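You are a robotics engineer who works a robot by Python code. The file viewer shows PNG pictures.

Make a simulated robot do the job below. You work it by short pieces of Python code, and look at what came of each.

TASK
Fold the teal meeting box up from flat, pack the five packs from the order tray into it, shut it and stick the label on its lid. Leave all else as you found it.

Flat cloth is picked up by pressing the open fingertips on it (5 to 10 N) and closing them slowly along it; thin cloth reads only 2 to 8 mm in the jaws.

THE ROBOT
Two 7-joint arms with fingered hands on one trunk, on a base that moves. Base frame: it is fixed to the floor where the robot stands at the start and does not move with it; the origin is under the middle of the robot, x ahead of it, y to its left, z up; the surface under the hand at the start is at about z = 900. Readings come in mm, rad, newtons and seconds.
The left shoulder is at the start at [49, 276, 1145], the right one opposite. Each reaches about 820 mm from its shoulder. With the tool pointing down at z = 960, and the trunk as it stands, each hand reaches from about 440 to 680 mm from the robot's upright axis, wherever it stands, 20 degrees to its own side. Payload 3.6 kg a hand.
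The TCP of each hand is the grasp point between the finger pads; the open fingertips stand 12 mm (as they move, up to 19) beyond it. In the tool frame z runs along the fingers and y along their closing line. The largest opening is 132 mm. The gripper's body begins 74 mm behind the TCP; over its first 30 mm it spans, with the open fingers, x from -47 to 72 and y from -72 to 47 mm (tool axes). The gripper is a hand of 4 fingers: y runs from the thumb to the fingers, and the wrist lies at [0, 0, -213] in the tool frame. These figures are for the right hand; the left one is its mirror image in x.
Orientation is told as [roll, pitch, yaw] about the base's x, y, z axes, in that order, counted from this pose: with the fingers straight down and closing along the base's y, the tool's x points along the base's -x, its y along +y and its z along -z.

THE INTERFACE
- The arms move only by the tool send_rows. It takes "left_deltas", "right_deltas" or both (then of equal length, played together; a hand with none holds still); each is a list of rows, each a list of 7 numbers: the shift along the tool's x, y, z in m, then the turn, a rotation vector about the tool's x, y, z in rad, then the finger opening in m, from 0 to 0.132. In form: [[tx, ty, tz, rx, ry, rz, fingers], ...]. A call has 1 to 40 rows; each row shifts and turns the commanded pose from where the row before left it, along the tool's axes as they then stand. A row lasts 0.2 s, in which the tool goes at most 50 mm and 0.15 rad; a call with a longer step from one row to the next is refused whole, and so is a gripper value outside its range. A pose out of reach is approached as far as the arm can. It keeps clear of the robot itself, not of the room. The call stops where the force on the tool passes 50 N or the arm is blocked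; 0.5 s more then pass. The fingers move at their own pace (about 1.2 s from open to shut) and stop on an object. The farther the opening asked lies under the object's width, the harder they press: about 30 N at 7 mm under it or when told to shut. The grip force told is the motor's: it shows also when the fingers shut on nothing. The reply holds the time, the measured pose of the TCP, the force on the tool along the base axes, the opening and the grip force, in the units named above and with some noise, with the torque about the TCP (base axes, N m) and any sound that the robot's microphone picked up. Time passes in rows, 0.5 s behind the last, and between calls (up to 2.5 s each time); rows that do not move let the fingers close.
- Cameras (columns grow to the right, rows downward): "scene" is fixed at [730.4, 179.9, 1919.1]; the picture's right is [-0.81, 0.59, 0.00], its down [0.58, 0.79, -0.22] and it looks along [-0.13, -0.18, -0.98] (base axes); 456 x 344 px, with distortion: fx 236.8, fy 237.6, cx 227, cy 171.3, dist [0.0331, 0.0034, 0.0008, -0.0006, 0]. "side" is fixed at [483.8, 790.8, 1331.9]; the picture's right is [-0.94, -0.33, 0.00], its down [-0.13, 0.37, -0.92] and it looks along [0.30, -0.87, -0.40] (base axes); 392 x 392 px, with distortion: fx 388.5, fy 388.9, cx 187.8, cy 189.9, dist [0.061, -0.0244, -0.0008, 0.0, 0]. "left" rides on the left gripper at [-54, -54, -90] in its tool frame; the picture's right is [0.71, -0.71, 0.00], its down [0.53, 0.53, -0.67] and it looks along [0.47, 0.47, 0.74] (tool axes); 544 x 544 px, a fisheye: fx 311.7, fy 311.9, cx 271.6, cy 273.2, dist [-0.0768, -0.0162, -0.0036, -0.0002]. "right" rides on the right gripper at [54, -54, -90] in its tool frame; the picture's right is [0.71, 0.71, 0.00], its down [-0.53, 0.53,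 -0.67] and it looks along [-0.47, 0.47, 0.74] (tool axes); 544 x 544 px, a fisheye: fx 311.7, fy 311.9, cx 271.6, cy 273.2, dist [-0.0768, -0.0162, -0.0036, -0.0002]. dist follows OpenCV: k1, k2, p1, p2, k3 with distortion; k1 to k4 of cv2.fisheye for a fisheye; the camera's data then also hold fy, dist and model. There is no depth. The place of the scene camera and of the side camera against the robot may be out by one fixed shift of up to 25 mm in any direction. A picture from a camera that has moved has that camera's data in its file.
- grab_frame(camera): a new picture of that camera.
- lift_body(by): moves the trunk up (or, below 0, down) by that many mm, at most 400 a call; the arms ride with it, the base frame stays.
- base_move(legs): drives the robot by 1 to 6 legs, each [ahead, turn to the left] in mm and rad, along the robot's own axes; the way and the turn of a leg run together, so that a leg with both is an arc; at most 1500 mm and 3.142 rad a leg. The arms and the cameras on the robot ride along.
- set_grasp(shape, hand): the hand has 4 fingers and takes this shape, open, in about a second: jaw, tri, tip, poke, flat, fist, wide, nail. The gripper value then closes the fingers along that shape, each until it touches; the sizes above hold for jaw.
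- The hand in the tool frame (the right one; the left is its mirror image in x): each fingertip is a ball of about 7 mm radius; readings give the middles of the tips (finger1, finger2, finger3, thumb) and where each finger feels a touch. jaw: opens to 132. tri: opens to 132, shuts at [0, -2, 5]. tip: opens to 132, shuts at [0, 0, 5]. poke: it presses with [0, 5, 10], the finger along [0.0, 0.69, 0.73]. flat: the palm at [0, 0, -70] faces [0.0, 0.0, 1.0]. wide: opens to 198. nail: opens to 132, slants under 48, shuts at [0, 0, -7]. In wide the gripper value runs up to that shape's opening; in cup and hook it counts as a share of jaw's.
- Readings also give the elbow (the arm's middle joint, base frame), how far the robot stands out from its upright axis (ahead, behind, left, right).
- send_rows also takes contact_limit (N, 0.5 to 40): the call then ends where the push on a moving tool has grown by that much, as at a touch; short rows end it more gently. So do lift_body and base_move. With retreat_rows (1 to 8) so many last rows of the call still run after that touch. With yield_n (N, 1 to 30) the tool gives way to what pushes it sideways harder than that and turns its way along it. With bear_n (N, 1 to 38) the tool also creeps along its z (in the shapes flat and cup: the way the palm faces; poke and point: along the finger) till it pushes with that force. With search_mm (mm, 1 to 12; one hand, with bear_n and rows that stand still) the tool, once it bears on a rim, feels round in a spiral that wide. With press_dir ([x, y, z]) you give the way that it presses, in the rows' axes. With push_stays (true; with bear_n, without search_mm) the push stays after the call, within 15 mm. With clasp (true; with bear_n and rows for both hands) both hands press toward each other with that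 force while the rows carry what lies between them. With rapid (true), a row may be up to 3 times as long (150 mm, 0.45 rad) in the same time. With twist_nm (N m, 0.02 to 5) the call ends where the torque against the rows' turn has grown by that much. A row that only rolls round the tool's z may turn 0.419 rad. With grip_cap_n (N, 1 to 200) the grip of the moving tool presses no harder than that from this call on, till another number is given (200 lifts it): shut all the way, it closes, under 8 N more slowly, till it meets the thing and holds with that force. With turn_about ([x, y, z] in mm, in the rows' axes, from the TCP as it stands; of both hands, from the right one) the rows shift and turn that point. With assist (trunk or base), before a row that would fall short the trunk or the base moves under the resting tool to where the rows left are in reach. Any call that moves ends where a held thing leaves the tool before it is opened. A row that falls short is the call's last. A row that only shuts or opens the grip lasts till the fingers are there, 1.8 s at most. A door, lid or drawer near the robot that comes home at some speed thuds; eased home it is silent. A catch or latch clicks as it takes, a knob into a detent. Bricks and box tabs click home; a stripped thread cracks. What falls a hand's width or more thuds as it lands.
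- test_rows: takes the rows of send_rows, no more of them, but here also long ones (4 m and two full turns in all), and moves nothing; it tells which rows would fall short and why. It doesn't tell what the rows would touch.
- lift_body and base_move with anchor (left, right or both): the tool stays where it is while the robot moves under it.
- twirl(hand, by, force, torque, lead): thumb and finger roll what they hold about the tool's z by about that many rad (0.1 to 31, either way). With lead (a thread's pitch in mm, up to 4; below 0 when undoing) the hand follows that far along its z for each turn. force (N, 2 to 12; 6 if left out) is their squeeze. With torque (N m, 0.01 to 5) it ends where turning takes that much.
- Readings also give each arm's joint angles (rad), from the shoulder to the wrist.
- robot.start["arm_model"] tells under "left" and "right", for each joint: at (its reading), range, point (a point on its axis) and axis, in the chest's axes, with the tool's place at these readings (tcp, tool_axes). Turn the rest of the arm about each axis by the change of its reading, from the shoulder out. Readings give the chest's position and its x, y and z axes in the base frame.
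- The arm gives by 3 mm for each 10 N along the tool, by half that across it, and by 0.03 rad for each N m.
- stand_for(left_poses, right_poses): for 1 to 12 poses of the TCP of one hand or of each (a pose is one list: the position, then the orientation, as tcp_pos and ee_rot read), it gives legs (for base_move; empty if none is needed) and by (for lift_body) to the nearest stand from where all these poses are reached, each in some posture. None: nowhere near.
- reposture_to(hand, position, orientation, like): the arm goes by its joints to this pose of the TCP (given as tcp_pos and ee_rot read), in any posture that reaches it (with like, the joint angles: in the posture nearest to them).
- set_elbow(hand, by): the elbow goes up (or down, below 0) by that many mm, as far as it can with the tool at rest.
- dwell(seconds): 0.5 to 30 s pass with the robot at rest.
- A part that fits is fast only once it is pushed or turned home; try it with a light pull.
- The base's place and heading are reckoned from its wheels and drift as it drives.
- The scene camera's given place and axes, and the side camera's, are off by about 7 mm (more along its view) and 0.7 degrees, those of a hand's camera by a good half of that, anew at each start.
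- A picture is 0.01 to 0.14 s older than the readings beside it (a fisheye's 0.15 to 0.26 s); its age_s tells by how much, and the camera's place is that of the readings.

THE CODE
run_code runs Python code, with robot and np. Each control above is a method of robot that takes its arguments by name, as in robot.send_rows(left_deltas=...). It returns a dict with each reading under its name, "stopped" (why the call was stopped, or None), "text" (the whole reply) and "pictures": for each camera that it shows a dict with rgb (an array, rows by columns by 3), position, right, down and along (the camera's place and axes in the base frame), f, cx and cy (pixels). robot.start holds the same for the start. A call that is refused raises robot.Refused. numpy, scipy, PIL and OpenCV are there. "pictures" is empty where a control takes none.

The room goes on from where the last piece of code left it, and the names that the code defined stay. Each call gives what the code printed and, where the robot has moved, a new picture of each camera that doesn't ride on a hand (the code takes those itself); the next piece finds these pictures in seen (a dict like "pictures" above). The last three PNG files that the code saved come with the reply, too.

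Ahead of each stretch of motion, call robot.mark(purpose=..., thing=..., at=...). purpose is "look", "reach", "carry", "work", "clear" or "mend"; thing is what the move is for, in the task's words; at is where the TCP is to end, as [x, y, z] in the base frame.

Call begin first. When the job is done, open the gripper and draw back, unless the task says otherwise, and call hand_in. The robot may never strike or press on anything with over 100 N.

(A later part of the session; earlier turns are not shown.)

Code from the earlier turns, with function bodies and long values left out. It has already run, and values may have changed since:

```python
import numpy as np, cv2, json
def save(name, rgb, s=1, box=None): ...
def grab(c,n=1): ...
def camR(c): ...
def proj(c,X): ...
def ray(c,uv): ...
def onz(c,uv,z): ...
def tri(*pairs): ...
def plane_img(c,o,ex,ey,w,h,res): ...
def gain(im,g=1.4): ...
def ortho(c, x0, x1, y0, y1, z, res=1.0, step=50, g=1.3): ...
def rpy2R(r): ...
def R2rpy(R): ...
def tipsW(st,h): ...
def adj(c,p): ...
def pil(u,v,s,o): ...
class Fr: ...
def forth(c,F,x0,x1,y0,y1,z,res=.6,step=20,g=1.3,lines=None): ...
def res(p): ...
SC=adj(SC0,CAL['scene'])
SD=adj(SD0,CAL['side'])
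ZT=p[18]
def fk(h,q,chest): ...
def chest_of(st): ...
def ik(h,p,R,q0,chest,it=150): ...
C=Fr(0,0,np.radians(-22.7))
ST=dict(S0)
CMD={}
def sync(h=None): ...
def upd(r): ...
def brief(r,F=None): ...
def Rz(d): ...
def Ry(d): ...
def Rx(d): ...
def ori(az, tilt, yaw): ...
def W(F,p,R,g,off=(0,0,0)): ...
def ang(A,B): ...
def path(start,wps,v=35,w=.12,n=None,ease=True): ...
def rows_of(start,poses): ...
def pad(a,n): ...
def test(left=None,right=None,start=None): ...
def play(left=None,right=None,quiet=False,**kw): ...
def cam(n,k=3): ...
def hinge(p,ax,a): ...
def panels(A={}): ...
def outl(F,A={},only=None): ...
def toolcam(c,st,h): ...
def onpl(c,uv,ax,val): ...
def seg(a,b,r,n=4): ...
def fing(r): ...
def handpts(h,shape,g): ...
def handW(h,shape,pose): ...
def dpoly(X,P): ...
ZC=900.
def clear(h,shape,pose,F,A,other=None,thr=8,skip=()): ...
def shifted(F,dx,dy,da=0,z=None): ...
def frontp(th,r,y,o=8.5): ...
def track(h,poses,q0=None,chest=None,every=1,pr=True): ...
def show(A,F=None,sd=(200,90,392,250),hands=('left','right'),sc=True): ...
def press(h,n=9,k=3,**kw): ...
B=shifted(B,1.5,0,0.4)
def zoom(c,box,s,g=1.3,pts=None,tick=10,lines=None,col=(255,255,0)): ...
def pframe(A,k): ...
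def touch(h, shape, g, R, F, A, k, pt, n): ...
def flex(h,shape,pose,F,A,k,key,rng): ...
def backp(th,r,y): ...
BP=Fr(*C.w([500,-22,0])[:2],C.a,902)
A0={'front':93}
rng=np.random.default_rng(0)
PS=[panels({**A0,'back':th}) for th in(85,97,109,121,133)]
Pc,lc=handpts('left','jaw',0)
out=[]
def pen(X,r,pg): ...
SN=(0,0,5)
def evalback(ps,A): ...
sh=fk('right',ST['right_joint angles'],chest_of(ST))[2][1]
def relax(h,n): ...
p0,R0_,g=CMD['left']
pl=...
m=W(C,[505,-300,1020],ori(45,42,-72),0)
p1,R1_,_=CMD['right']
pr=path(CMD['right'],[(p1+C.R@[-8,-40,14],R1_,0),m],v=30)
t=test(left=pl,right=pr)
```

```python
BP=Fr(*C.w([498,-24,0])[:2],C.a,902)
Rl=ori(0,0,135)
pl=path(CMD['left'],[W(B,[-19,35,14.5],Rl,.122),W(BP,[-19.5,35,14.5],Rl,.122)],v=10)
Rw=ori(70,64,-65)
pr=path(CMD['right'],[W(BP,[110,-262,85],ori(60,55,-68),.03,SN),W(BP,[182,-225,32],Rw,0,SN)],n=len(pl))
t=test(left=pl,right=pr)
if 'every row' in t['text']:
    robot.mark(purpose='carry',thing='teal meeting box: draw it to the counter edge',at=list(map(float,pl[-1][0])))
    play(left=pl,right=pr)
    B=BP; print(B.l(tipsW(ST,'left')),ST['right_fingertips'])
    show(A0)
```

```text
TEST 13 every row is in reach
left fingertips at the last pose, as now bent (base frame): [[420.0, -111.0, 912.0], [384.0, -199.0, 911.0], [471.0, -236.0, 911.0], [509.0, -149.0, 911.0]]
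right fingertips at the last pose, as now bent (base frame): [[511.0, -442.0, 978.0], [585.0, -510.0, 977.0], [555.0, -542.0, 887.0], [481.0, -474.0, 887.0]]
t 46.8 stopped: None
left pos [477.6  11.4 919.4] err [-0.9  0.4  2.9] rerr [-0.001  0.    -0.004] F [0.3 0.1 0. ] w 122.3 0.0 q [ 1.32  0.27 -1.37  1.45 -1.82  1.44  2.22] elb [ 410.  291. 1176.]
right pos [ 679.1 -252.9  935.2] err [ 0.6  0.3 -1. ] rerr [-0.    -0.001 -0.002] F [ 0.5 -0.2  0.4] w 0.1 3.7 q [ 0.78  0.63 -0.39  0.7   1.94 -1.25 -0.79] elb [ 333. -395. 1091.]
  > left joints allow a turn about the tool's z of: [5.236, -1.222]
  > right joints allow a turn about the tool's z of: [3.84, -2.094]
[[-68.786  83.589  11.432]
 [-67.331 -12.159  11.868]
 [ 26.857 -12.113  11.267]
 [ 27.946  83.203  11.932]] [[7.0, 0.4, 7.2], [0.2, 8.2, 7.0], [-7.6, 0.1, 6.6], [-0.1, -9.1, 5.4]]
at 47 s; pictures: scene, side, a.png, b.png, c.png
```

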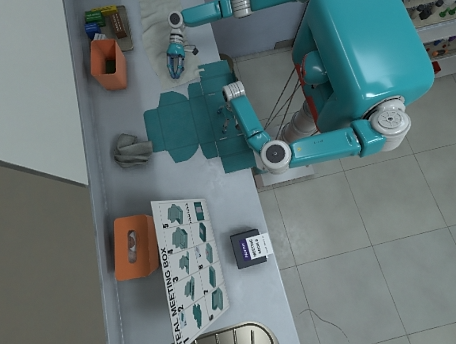

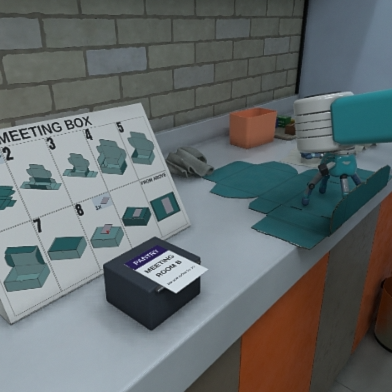

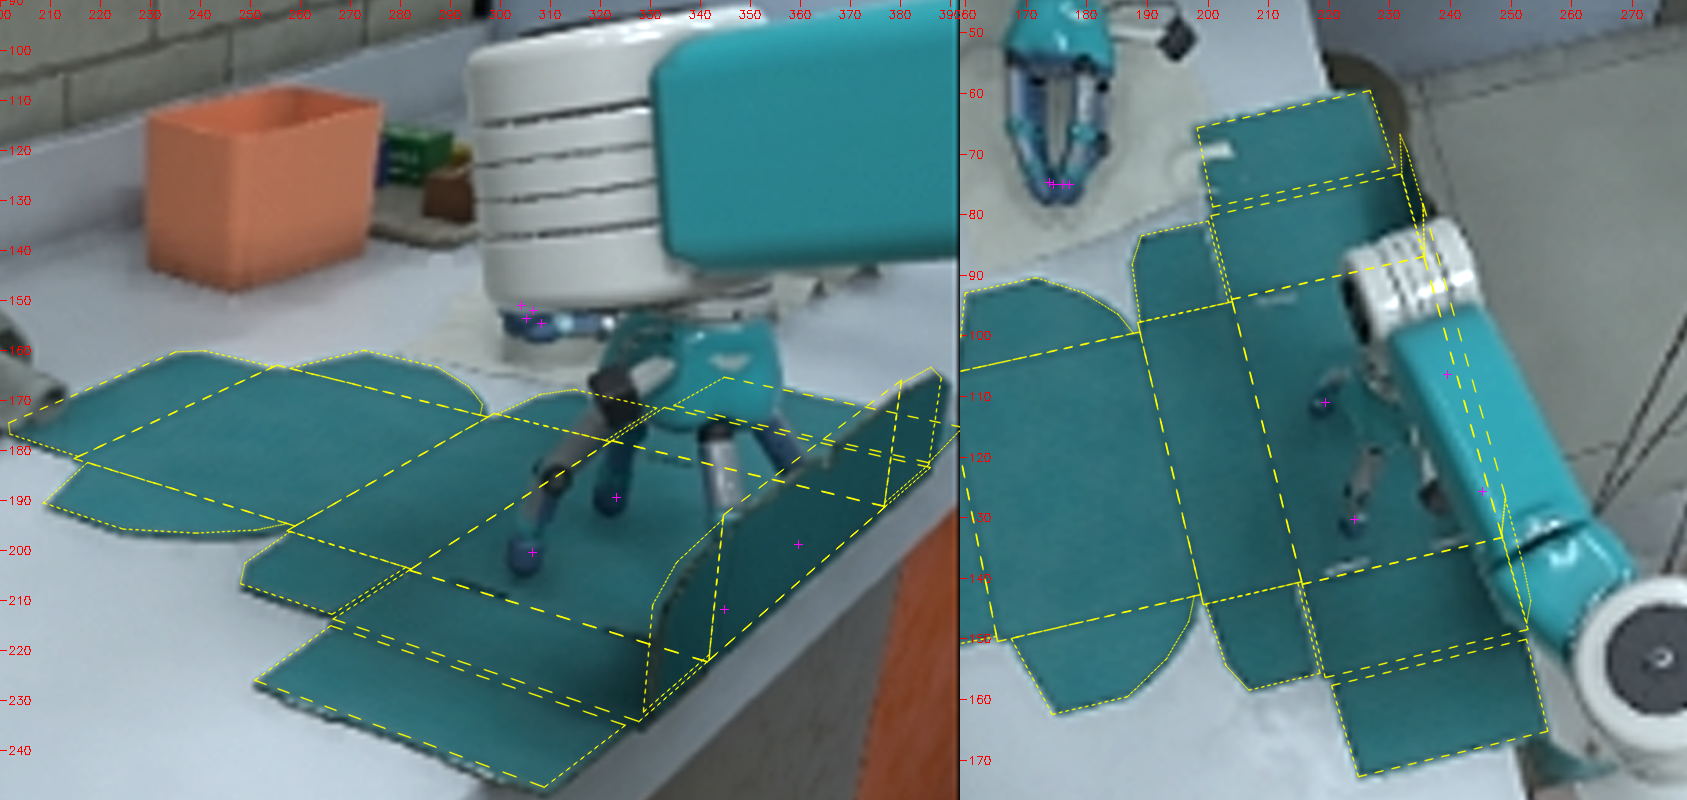

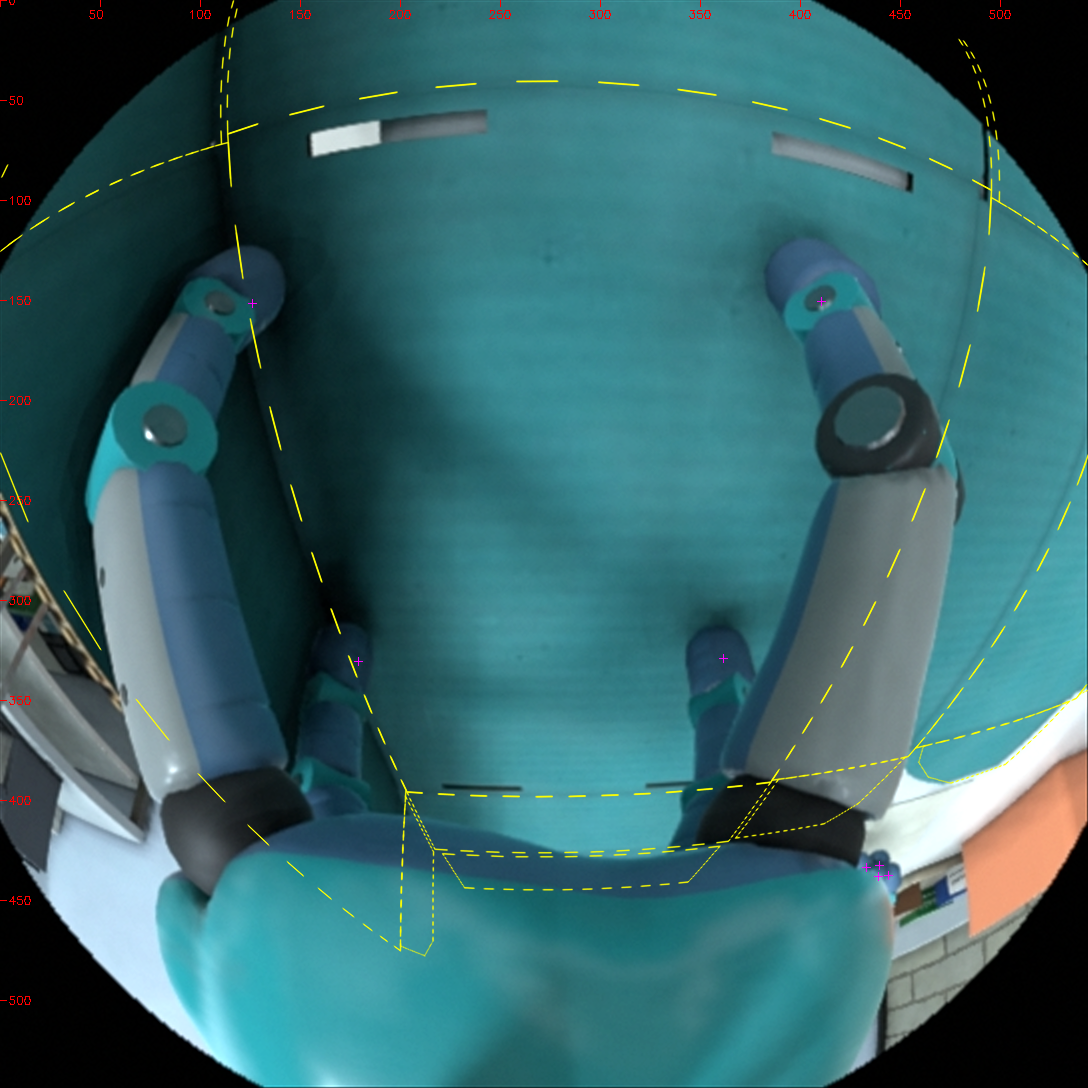

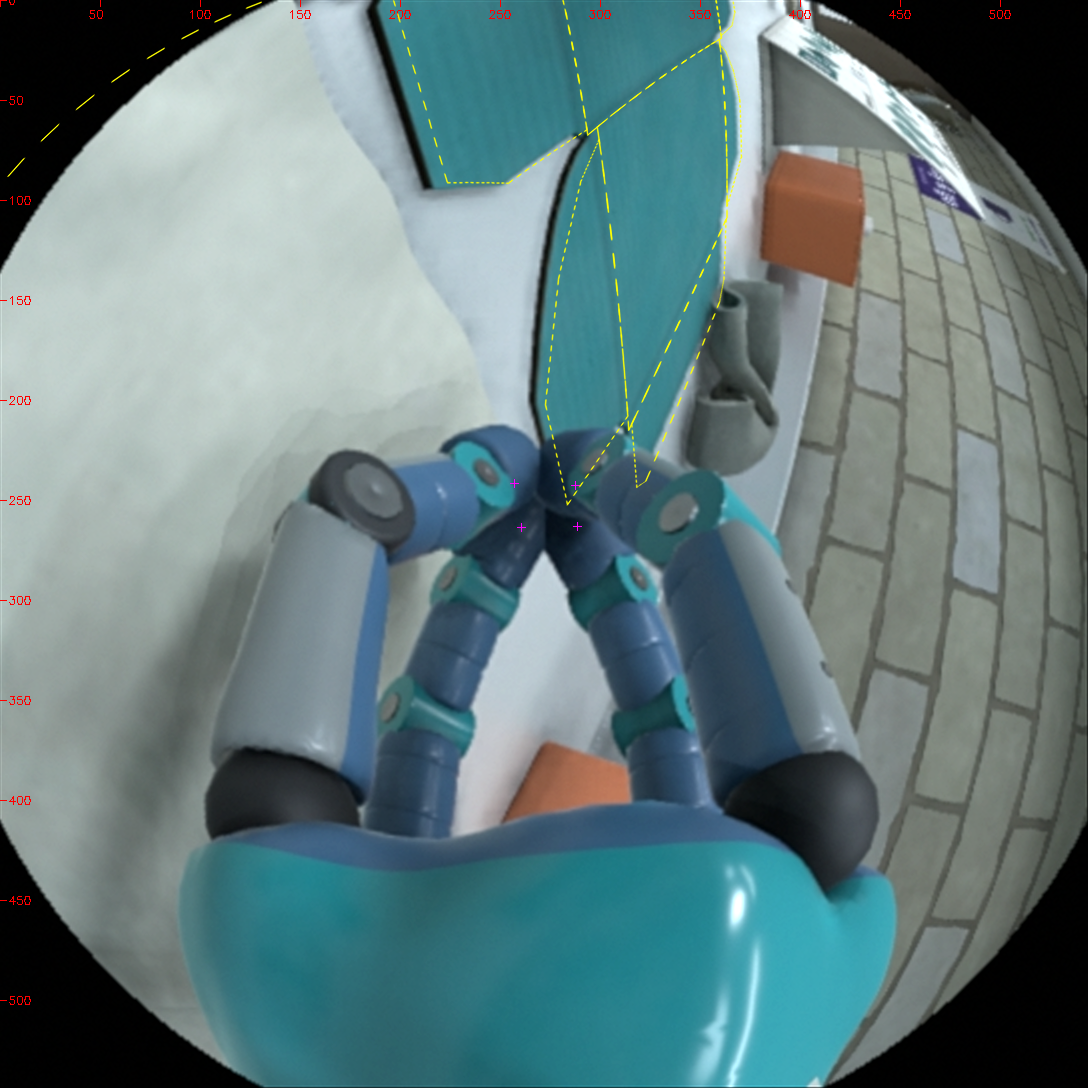

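```python
c=cam('scene',10); Cz=Fr(0,0,C.a,ZT)
save('a.png',np.hstack([forth(SC,Cz,800,1100,-130,170,20,.45,step=50,g=1.6),forth(c,Cz,800,1100,-130,170,20,.45,step=50,g=1.6)]))
d=cam('side',10)
save('b.png',np.hstack([zoom(SD,(155,130,235,195),9,g=1.5),zoom(d,(155,130,235,195),9,g=1.5)]))
save('c.png',zoom(cam('right',3),(290,110,420,270),7,g=1.2))
```

```text
at 47 s; pictures: a.png, b.png, c.png
```

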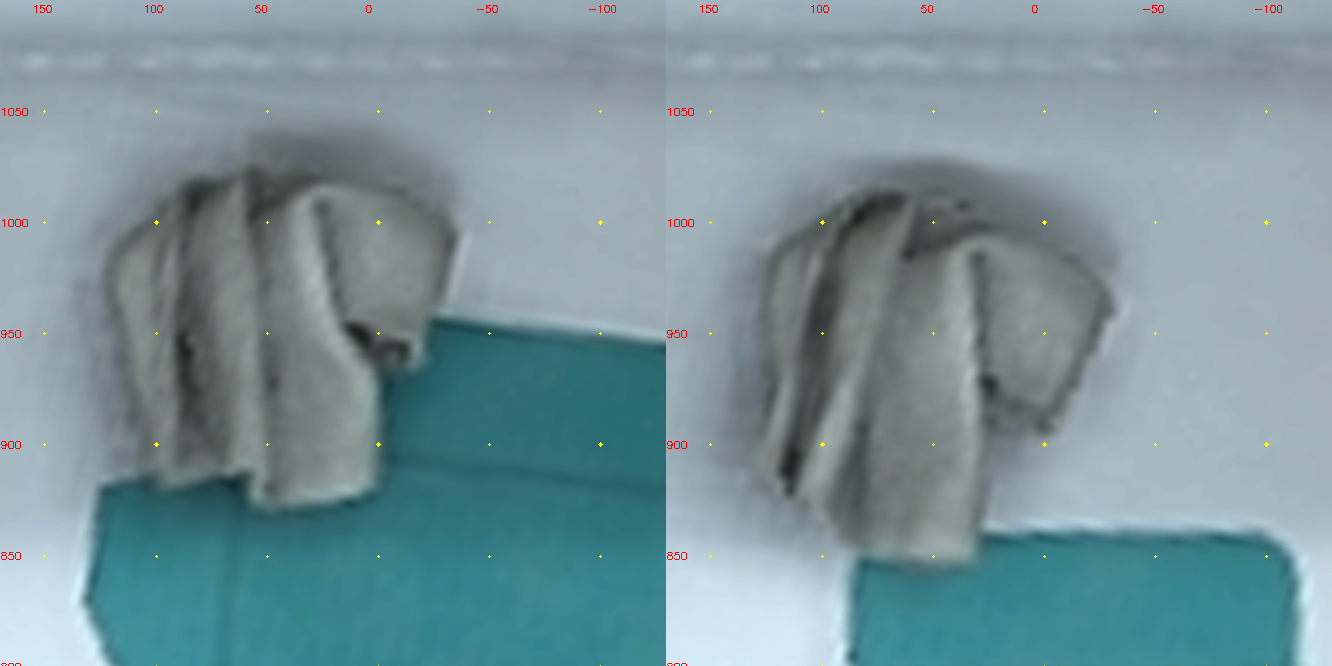

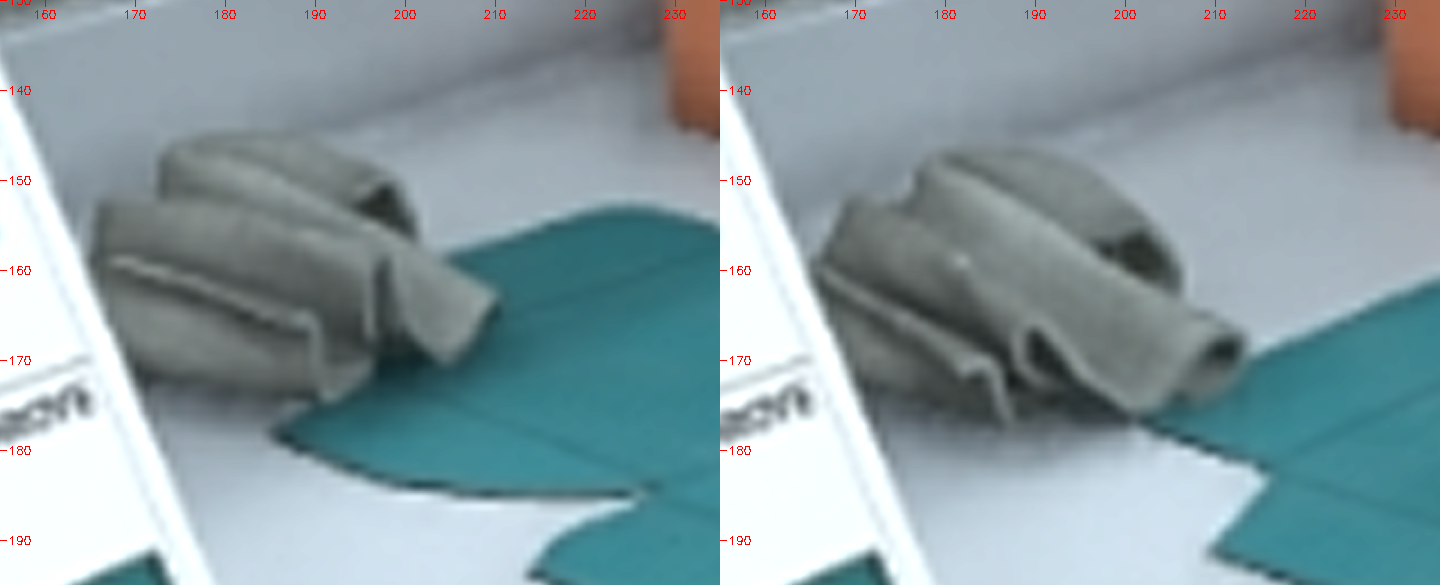

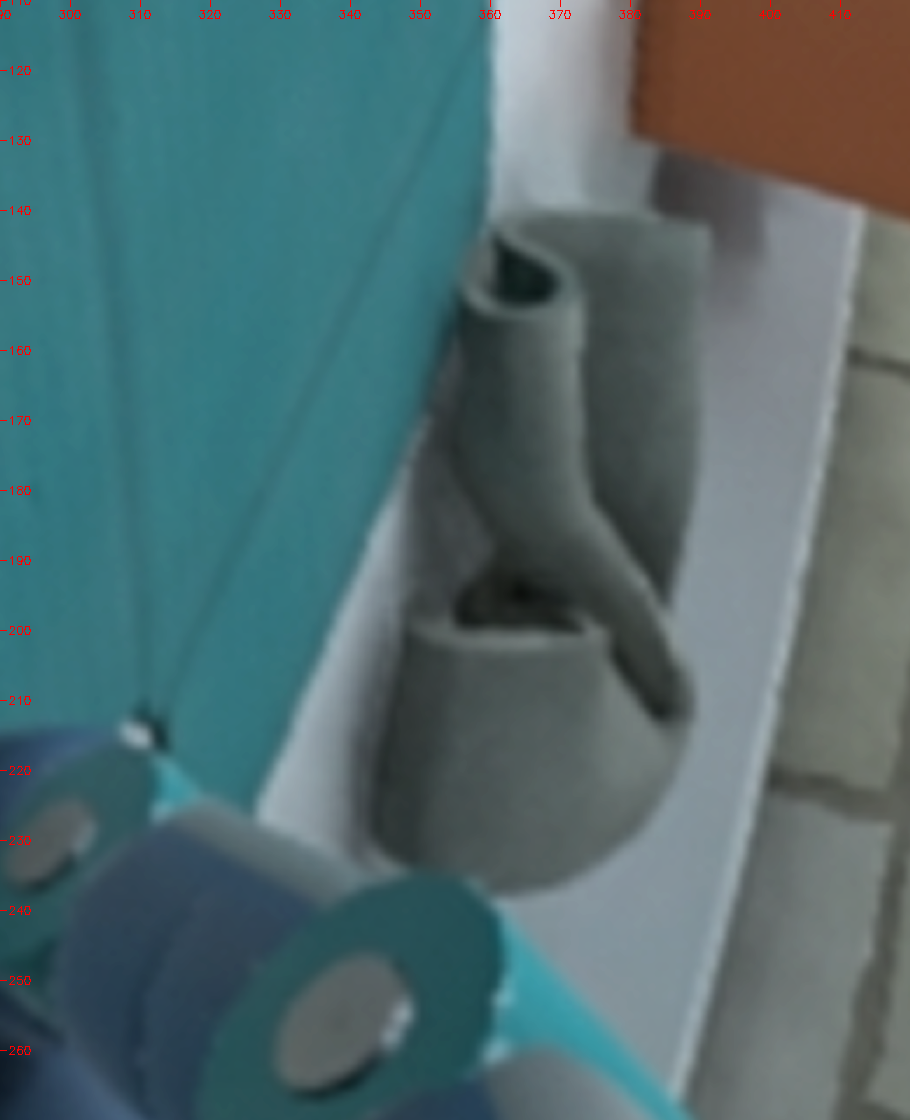

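```python
EDGE=454.
sync('left'); sync('right'); CMD['right']=CMD['right'][:2]+(0.,)
B=shifted(BP,-14,0); BP=B
ex_=B.l(C.w([EDGE,0,ZC]))[0]; print('edge',ex_)
def tilted(p,R,a):
    M=hinge([ex_,0,-2],[0,-1,0],a); return M[:3,:3]@np.array(p,float)+M[:3,3],M[:3,:3]@R
pl=path(CMD['left'],[W(B,[-19.5,35,14.5],Rl,.122)],v=6,ease=False)
robot.mark(purpose='carry',thing='teal meeting box: draw it clear of the rag',at=list(map(float,pl[-1][0])))
pr=path(CMD['right'],[W(B,[182,-222,30],Rw,0,SN)],n=len(pl))
play(left=pl,right=pr)
c=cam('scene',10)
save('a.png',np.hstack([forth(SC,Cz,800,1100,-130,170,20,.45,step=50,g=1.6),forth(c,Cz,800,1100,-130,170,20,.45,step=50,g=1.6)]))
d=cam('side',10)
save('b.png',np.hstack([zoom(SD,(155,130,235,195),9,g=1.5),zoom(d,(155,130,235,195),9,g=1.5)]))
save('c.png',zoom(cam('right',3),(290,110,420,270),7,g=1.2))
```

```text
edge -30.00000000000002
t 48.2 stopped: None
left pos [465.3  11.5 914.2] err [ 0.8  0.5 -2.3] rerr [-0.001  0.    -0.004] F [-0.  -0.4  0.3] w 122.2 0.0 q [ 1.31  0.27 -1.38  1.5  -1.83  1.44  2.26] elb [ 408.  293. 1174.]
right pos [ 664.8 -250.3  934.6] err [ 0.3 -0.1  0.4] rerr [-0.    -0.001 -0.002] F [0.2 0.6 0.4] w 0.1 30.4 q [ 0.71  0.66 -0.38  0.85  1.94 -1.21 -0.72] elb [ 317. -409. 1079.]
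  > left_touch: [-, [-5.2, 72.5, -13.1], -, -]
  > left joints allow a turn about the tool's z of: [5.236, -1.047]
  > right joints allow a turn about the tool's z of: [3.84, -2.269]
at 48 s; pictures: scene, side, a.png, b.png, c.png
```

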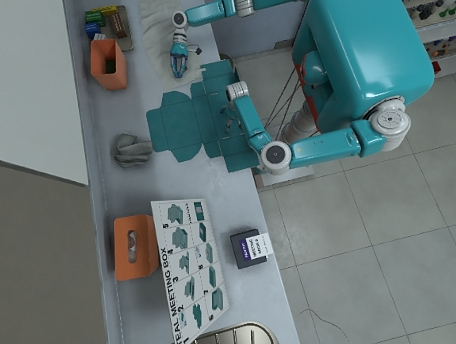

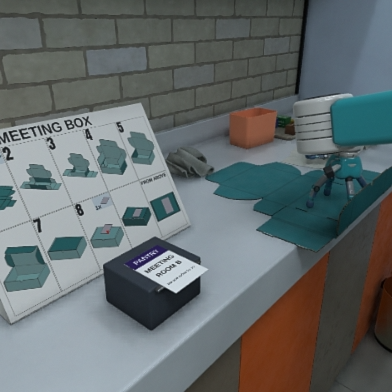

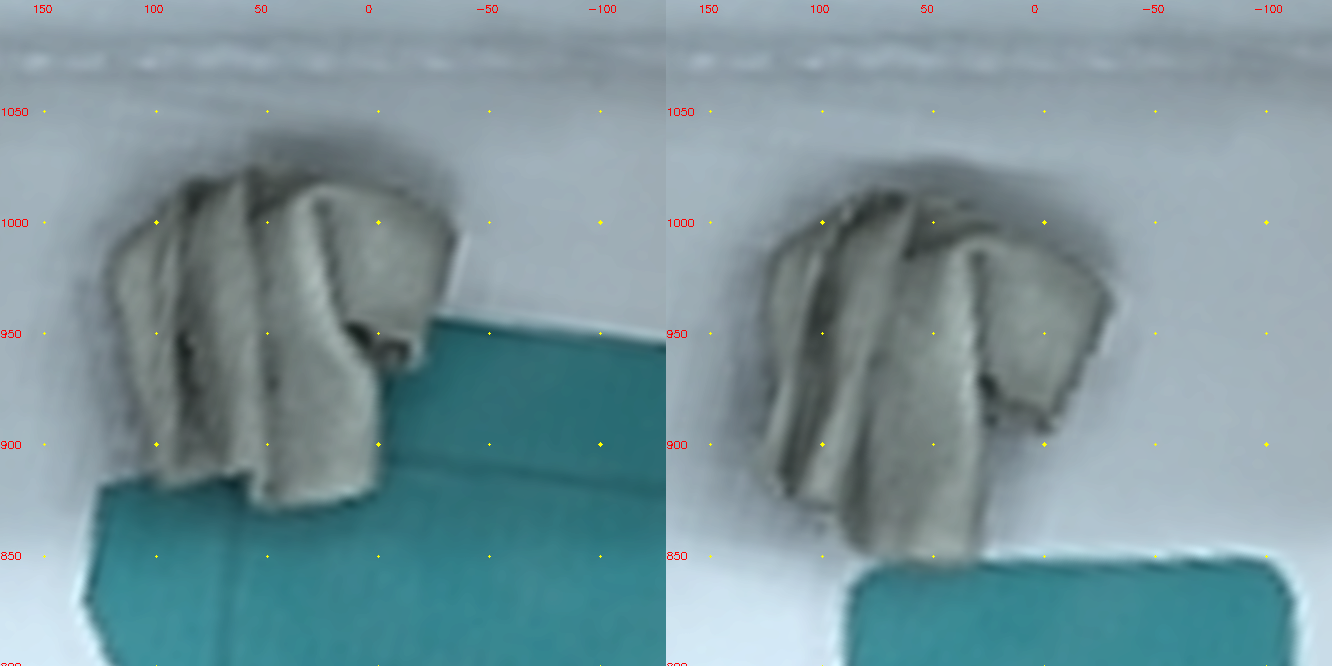

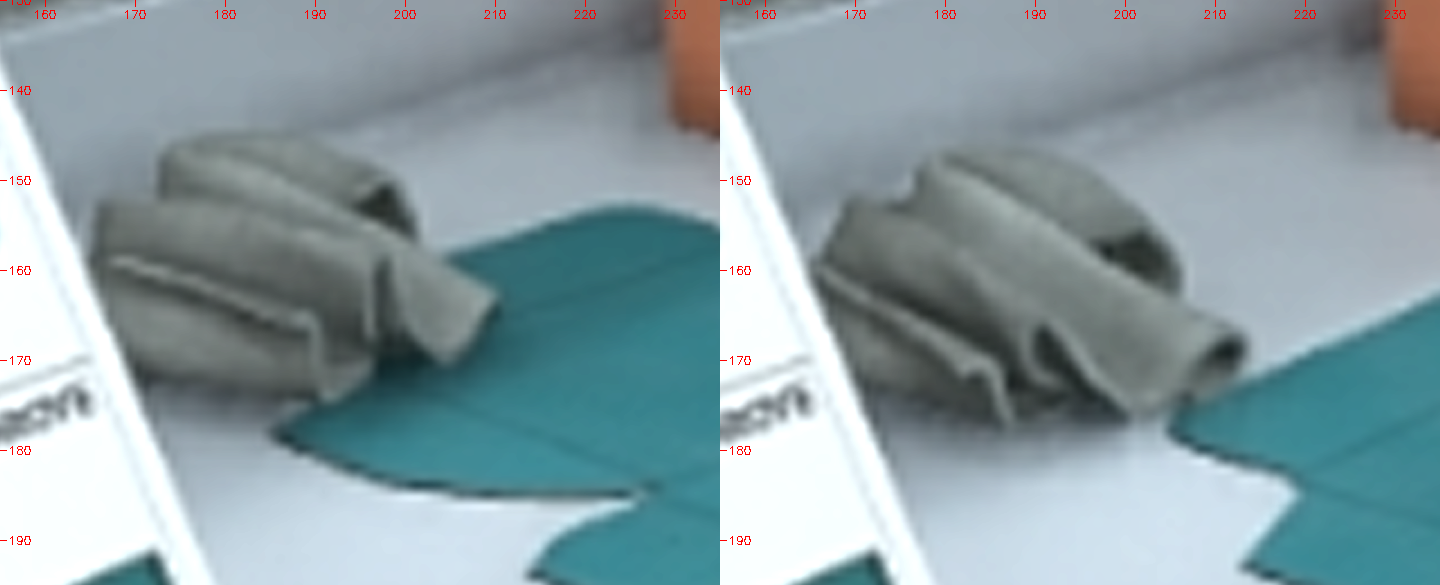

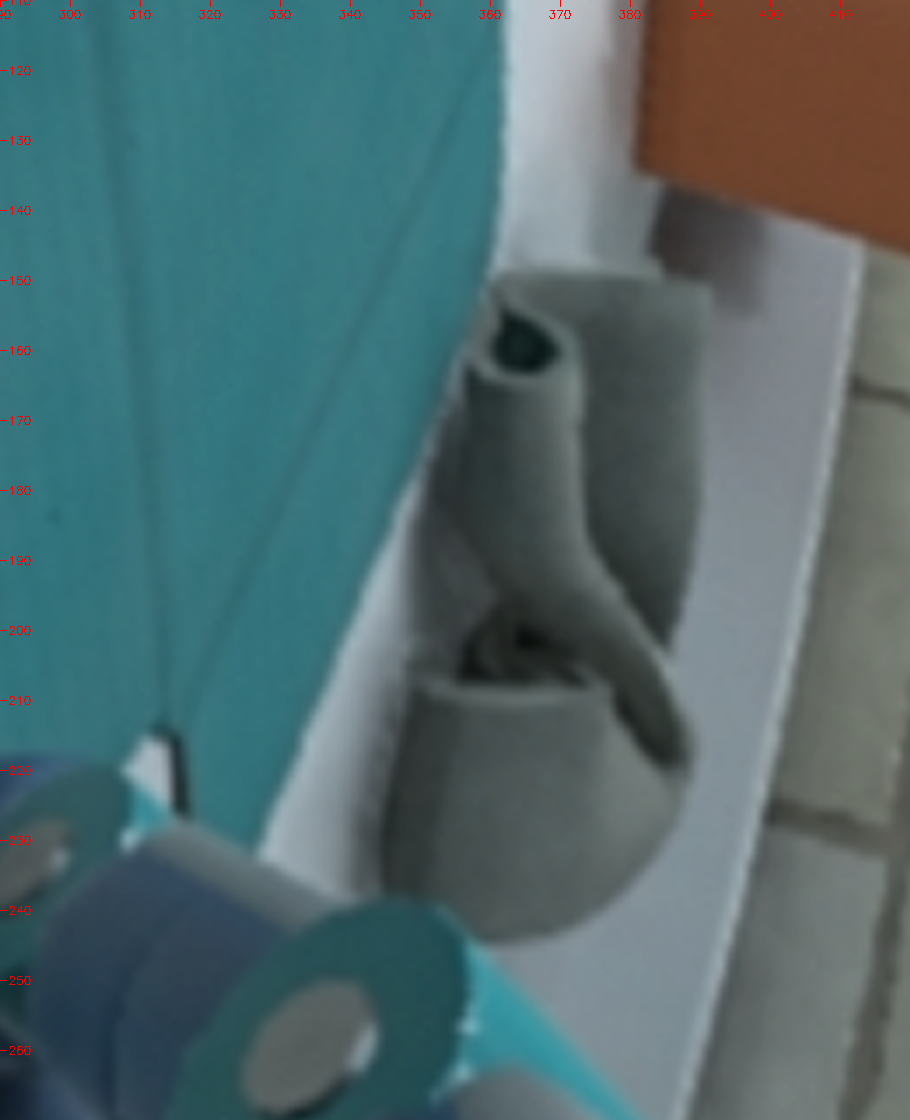

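```python
p,R_,g=CMD['left']; CMD['left']=(p-[0,0,2.],R_,g)
wp=[W(B,*tilted([-19.5,35,12.0],Rl,a),.122) for a in(0,7,14,20)]
pl=path(CMD['left'],wp,v=6,w=.04)
robot.mark(purpose='work',thing='teal meeting box: tip the back up',at=list(map(float,pl[-1][0])))
play(left=pl+[pl[-1]]*2)
A0={'front':94,'edge':ex_}
show({**A0,'tilt':20,'back':-9,'lid':-5})
```

```text
t 51.0 stopped: None
left pos [458.5  10.  917.3] err [-0.6 -1.   0.6] rerr [-0.002  0.006 -0.   ] F [-0.1 -1.5  2.6] w 122.1 0.1 q [ 1.34  0.28 -1.5   1.76 -2.19  1.46  2.6 ] elb [ 414.  292. 1181.]
right pos [ 664.6 -250.3  934.6] err [ 0.1 -0.1  0.4] rerr [-0.    -0.001  0.   ] F [-0.2  0.1 -0.6] w 0.1 30.0 q [ 0.71  0.66 -0.38  0.85  1.94 -1.21 -0.72] elb [ 317. -409. 1079.]
  > left_mean force: [-0.23, -0.02, 2.41]
  > left_touch: [[-71.2, 2.3, 10.5], [-2.0, 70.9, 10.9], -, -]
  > right_mean force: [-0.09, -0.12, 0.02]
  > left joints allow a turn about the tool's z of: [4.887, -1.047]
at 51 s; pictures: scene, side, a.png, b.png, c.png
```

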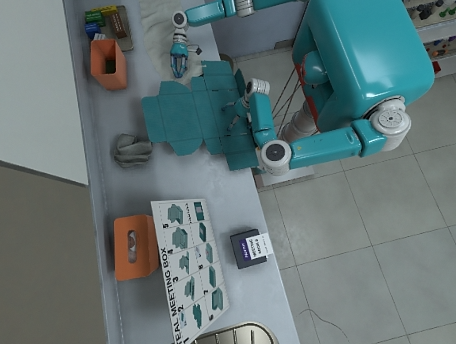

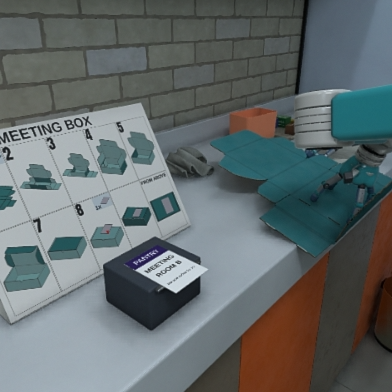

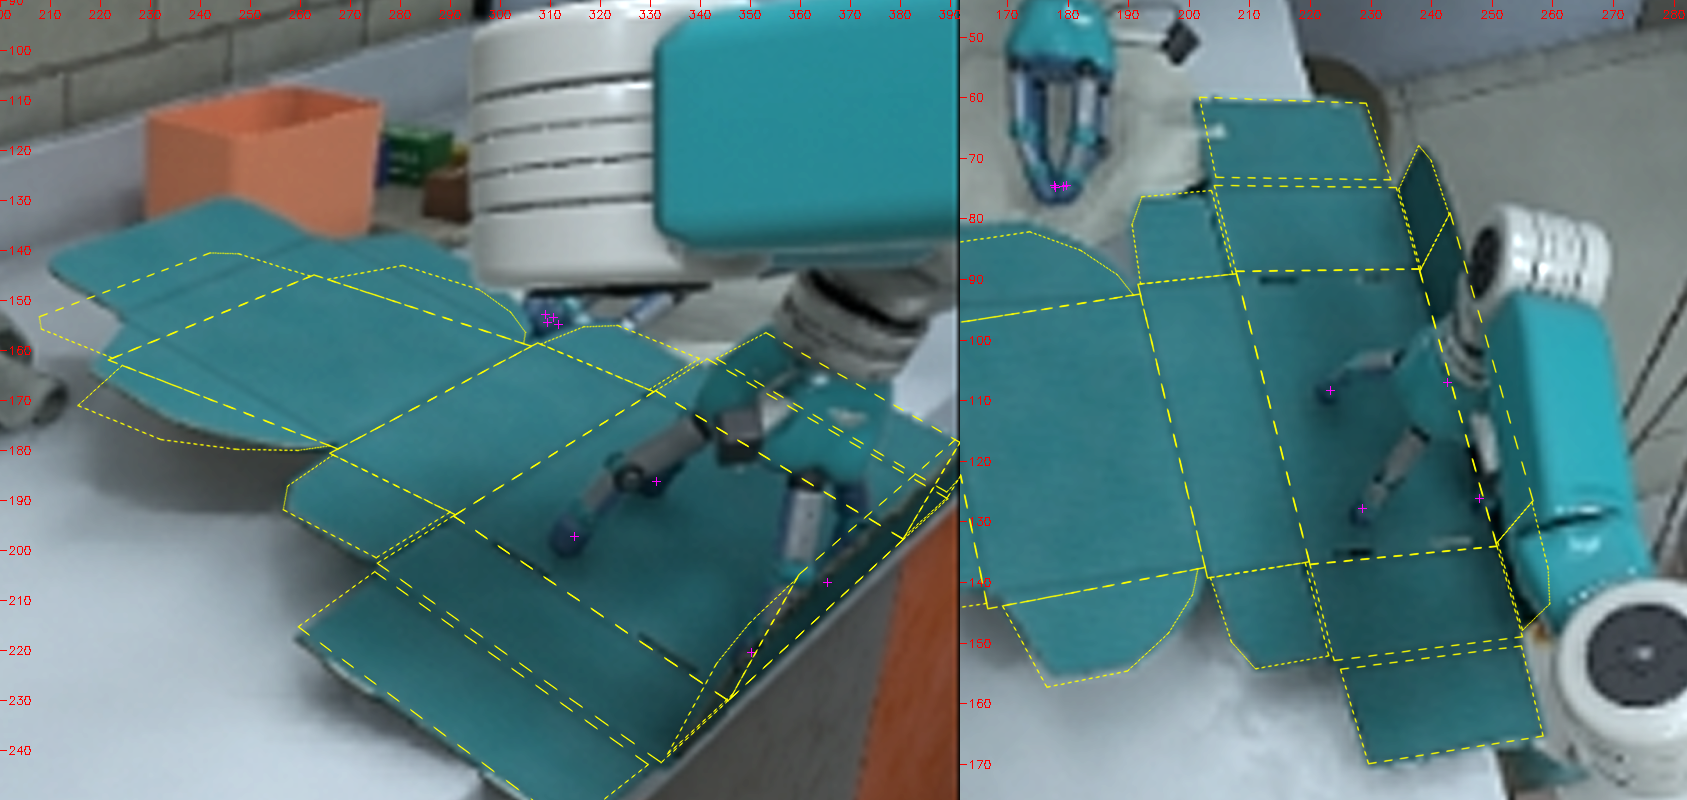

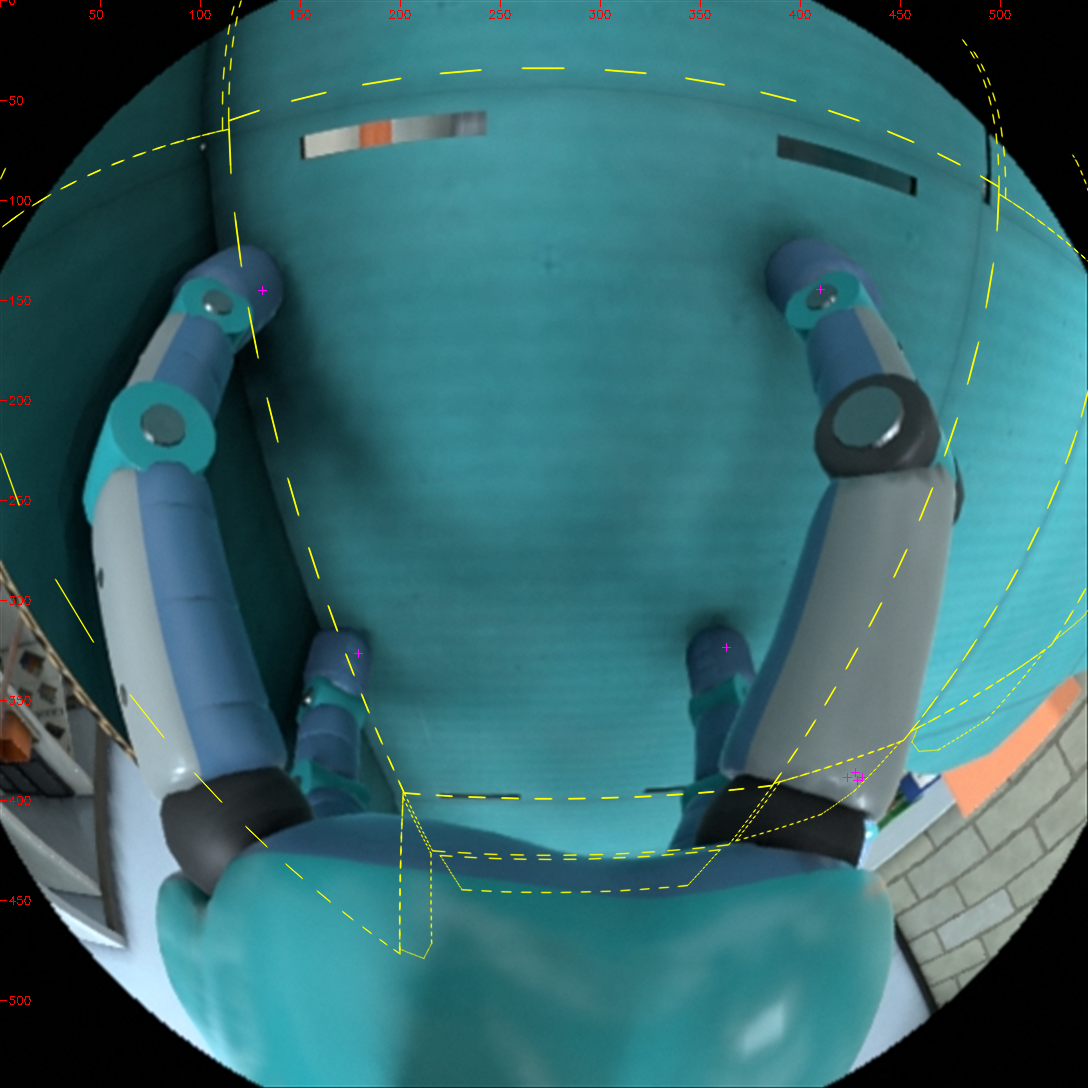

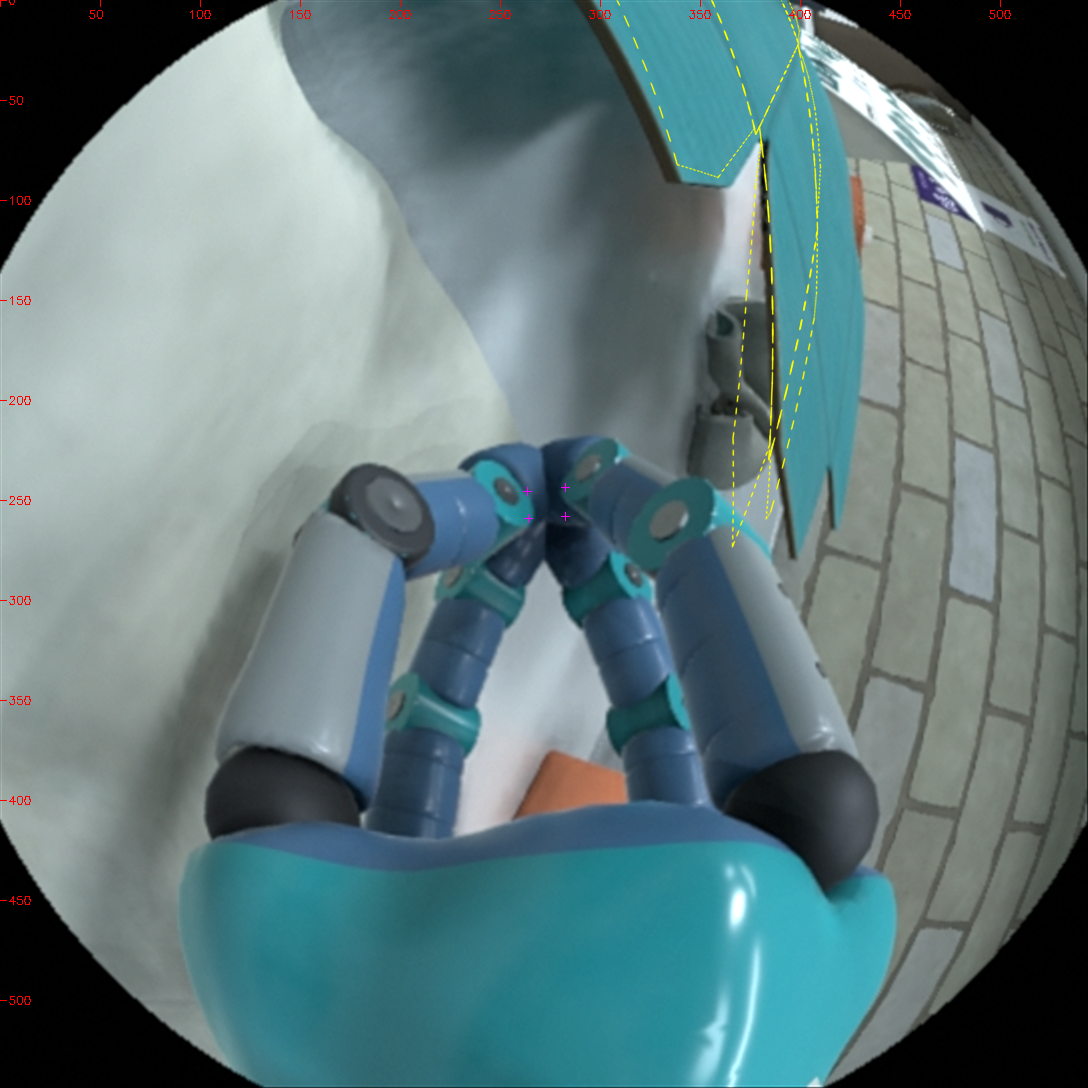

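```python
def rp(p,az,tl,dy=-135): return W(B,p,ori(az,tl,az+dy),0,SN)
At={**A0,'tilt':19,'back':-6,'lid':0}
for p_,az,tl in(((181,-175,23),71,67),((180,-140,20),72,68),((177,-120,20),73,70),((175,-98,22),75,70)):
    ps=rp(p_,az,tl); print(p_,'sw %.0f'%np.linalg.norm(ps[0]-213*ps[1][:,2]-sh),clear('right','jaw',ps,B,At,thr=10),flex('right','jaw',ps,B,At,'wR','wR',range(60,-1,-5)),flex('right','jaw',ps,B,At,'ebR','ebR',range(60,-1,-5)))
KP=[((172,-96,30),77,70),((160,-95,48),82,68),((135,-94,62),90,65),((112,-92,66),97,63),((92,-90,64),102,61)]
for p_,az,tl in KP:
    ps=rp(p_,az,tl); print(p_,'sw %.0f'%np.linalg.norm(ps[0]-213*ps[1][:,2]-sh),evalback(ps,A0))
```

```text
(181, -175, 23) sw 572 {'inR': (9, 'cam')} None None
(180, -140, 20) sw 569 {'ebR': (6, 'cam'), 'outR': (5, 'cam'), 'inR': (3, 'cam'), 'wR': (6, 'f1'), 'counter': (10, 'f3')} None 20
(177, -120, 20) sw 569 {'ebR': (-6, 'body'), 'outR': (-2, 'cam'), 'inR': (2, 'cam'), 'wR': (-1, 'f1'), 'counter': (8, 'f2')} 0 30
(175, -98, 22) sw 570 {'back': (0, 'f0'), 'lid': (1, 'f0'), 'ebR': (-5, 'body'), 'outR': (0, 'cam'), 'wR': (-7, 'f1')} 50 40
(172, -96, 30) sw 570 (38, 'f0', array([ 152., -115.,   55.]), 'ear', 60, 'wing', 60, {})
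(160, -95, 48) sw 565 (50, 'f0', array([ 142., -115.,   73.]), 'ear', 55, 'wing', 60, {})
(135, -94, 62) sw 559 (66, 'f0', array([ 120., -115.,   89.]), 'ear', None, 'wing', 55, {})
(112, -92, 66) sw 555 (80, 'f0', array([  96., -117.,   98.]), 'ear', None, 'wing', 20, {})
(92, -90, 64) sw 549 (92, 'f0', array([  78., -115.,   97.]), 'ear', None, 'wing', 0, {})
at 51 s; pictures: none, as the robot has not moved
```

```python
def freeset(h,shape,ps,F,A,k,key,rng):
    P,l=handW(h,shape,ps); X=F.l(P[:,:3]); s=''
    for a in rng:
        d=dpoly(X,panels({**A,key:a})[k])-P[:,3]-1.2; s+='.' if d.min()>0 else l[d.argmin()][0]
    return s
def theff(ps,A):
    P,l=handW('right','jaw',ps); X=B.l(P[:,:3])
    for th in range(150,-20,-2):
        pn=panels({**A,'back':th}); d=np.minimum(dpoly(X,pn['back']),dpoly(X,pn['lid']))-P[:,3]-1.2
        if d.min()<0: return th+2
for dy in(-135,-145):
  print(dy)
  for p_,az,tl,tilt in(((181,-175,27),72,67,19),((181,-145,27),74,68,19),((180,-122,27),75,69,19),((178,-108,30),77,70,10),((174,-102,34),78,70,0),((160,-98,48),83,68,0),((135,-95,62),90,65,0),((112,-92,66),97,63,0),((92,-90,64),102,61,0)):
    ps=rp(p_,az,tl,dy); A={**A0,'tilt':tilt}; th=max(theff(ps,A) or -6,-6); A['back']=th
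    print(p_,'sw %.0f'%np.linalg.norm(ps[0]-213*ps[1][:,2]-sh),th,'ear',freeset('right','jaw',ps,B,A,'ebR','ebR',range(0,91,5)),'wing',freeset('right','jaw',ps,B,A,'wR','wR',range(0,91,5)),clear('right','jaw',ps,B,A,skip=('back','lid','ebR','wR')))
```

```text
-135
(181, -175, 27) sw 573 -6 ear ................... wing ................... {}
(181, -145, 27) sw 574 -6 ear ................... wing ................... {}
(180, -122, 27) sw 574 -6 ear .bccccc............ wing ff................. {'outR': (8, 'cam')}
(178, -108, 30) sw 577 6 ear fbbbbccccc......... wing ffffffffffff....... {}
(174, -102, 34) sw 574 32 ear ff.b...ccccc....... wing ffffffffffffff..... {}
(160, -98, 48) sw 569 48 ear f.......cc......... wing fbbfffffffffff..... {}
(135, -95, 62) sw 559 66 ear ................... wing bfbfffffffffff..... {}
(112, -92, 66) sw 555 82 ear ................... wing bbfff.............. {}
(92, -90, 64) sw 549 94 ear ................... wing f.................. {}
-145
(181, -175, 27) sw 573 -6 ear ................... wing ................... {}
(181, -145, 27) sw 574 -6 ear ................... wing ................... {}
(180, -122, 27) sw 574 -6 ear bbbbccccc.......... wing ffff............... {}
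(178, -108, 30) sw 577 6 ear ffbbbbbccccc....... wing fffffffffffff...... {}
(174, -102, 34) sw 574 32 ear fff......ccc....... wing ffffffffffffff..... {}
(160, -98, 48) sw 569 48 ear ff................. wing bbbbffffffffff..... {}
(135, -95, 62) sw 559 66 ear f.................. wing fbfbfffffffffff.... {}
(112, -92, 66) sw 555 82 ear ................... wing bbb................ {}
(92, -90, 64) sw 549 92 ear ffff............... wing bf................. {}
at 51 s; pictures: none, as the robot has not moved
```

```python
pr1=path(CMD['right'],[rp((181,-175,27),72,67),rp((180,-122,27),75,69)],v=20)
wp=[W(B,*tilted([-19.5,35,z],Rl,a),.122) for a,z in((14,11.5),(7,10.5),(0,8.0))]
pl2=path(CMD['left'],wp,v=6,w=.04)
pr2=path(pr1[-1],[rp((178,-110,29),77,70),rp((174,-104,32),78,70)],n=len(pl2))
robot.mark(purpose='work',thing='teal meeting box: fold the back wall up',at=list(map(float,pr2[-1][0])))
play(left=[CMD['left']]*len(pr1)+pl2+[pl2[-1]]*2,right=pr1+pr2)
show({**A0,'back':25,'lid':10,'wR':30})
```

```text
t 55.3 stopped: None
left pos [467.5  11.7 916.3] err [3.  0.7 6.3] rerr [-0.005 -0.025  0.013] F [ 2.2  3.2 15.3] w 122.4 0.1 q [ 1.31  0.28 -1.38  1.51 -1.85  1.44  2.29] elb [ 412.  296. 1172.]
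right pos [ 656.4 -135.8  935.1] err [-0.7 -3.2 -0.6] rerr [0.001 0.005 0.006] F [ 0.7 -3.8 -0.4] w 0.1 30.2 q [ 0.76  0.48 -0.43  0.84  1.95 -1.19 -0.77] elb [ 336. -357. 1064.]
  > left_mean force: [3.37, 2.61, 14.62]
  > left_touch: [-, [-3.6, 74.0, 3.7], [73.4, -4.3, 10.6], [2.2, -72.8, 10.8]]
  > right_mean force: [-0.6, -5.06, -0.09]
  > right_touch: [[24.9, 2.9, -15.3], -, -, -]
  > left joints allow a turn about the tool's z of: [5.236, -1.047]
  > right joints allow a turn about the tool's z of: [4.014, -2.269]
at 55 s; pictures: scene, side, a.png, b.png, c.png
```

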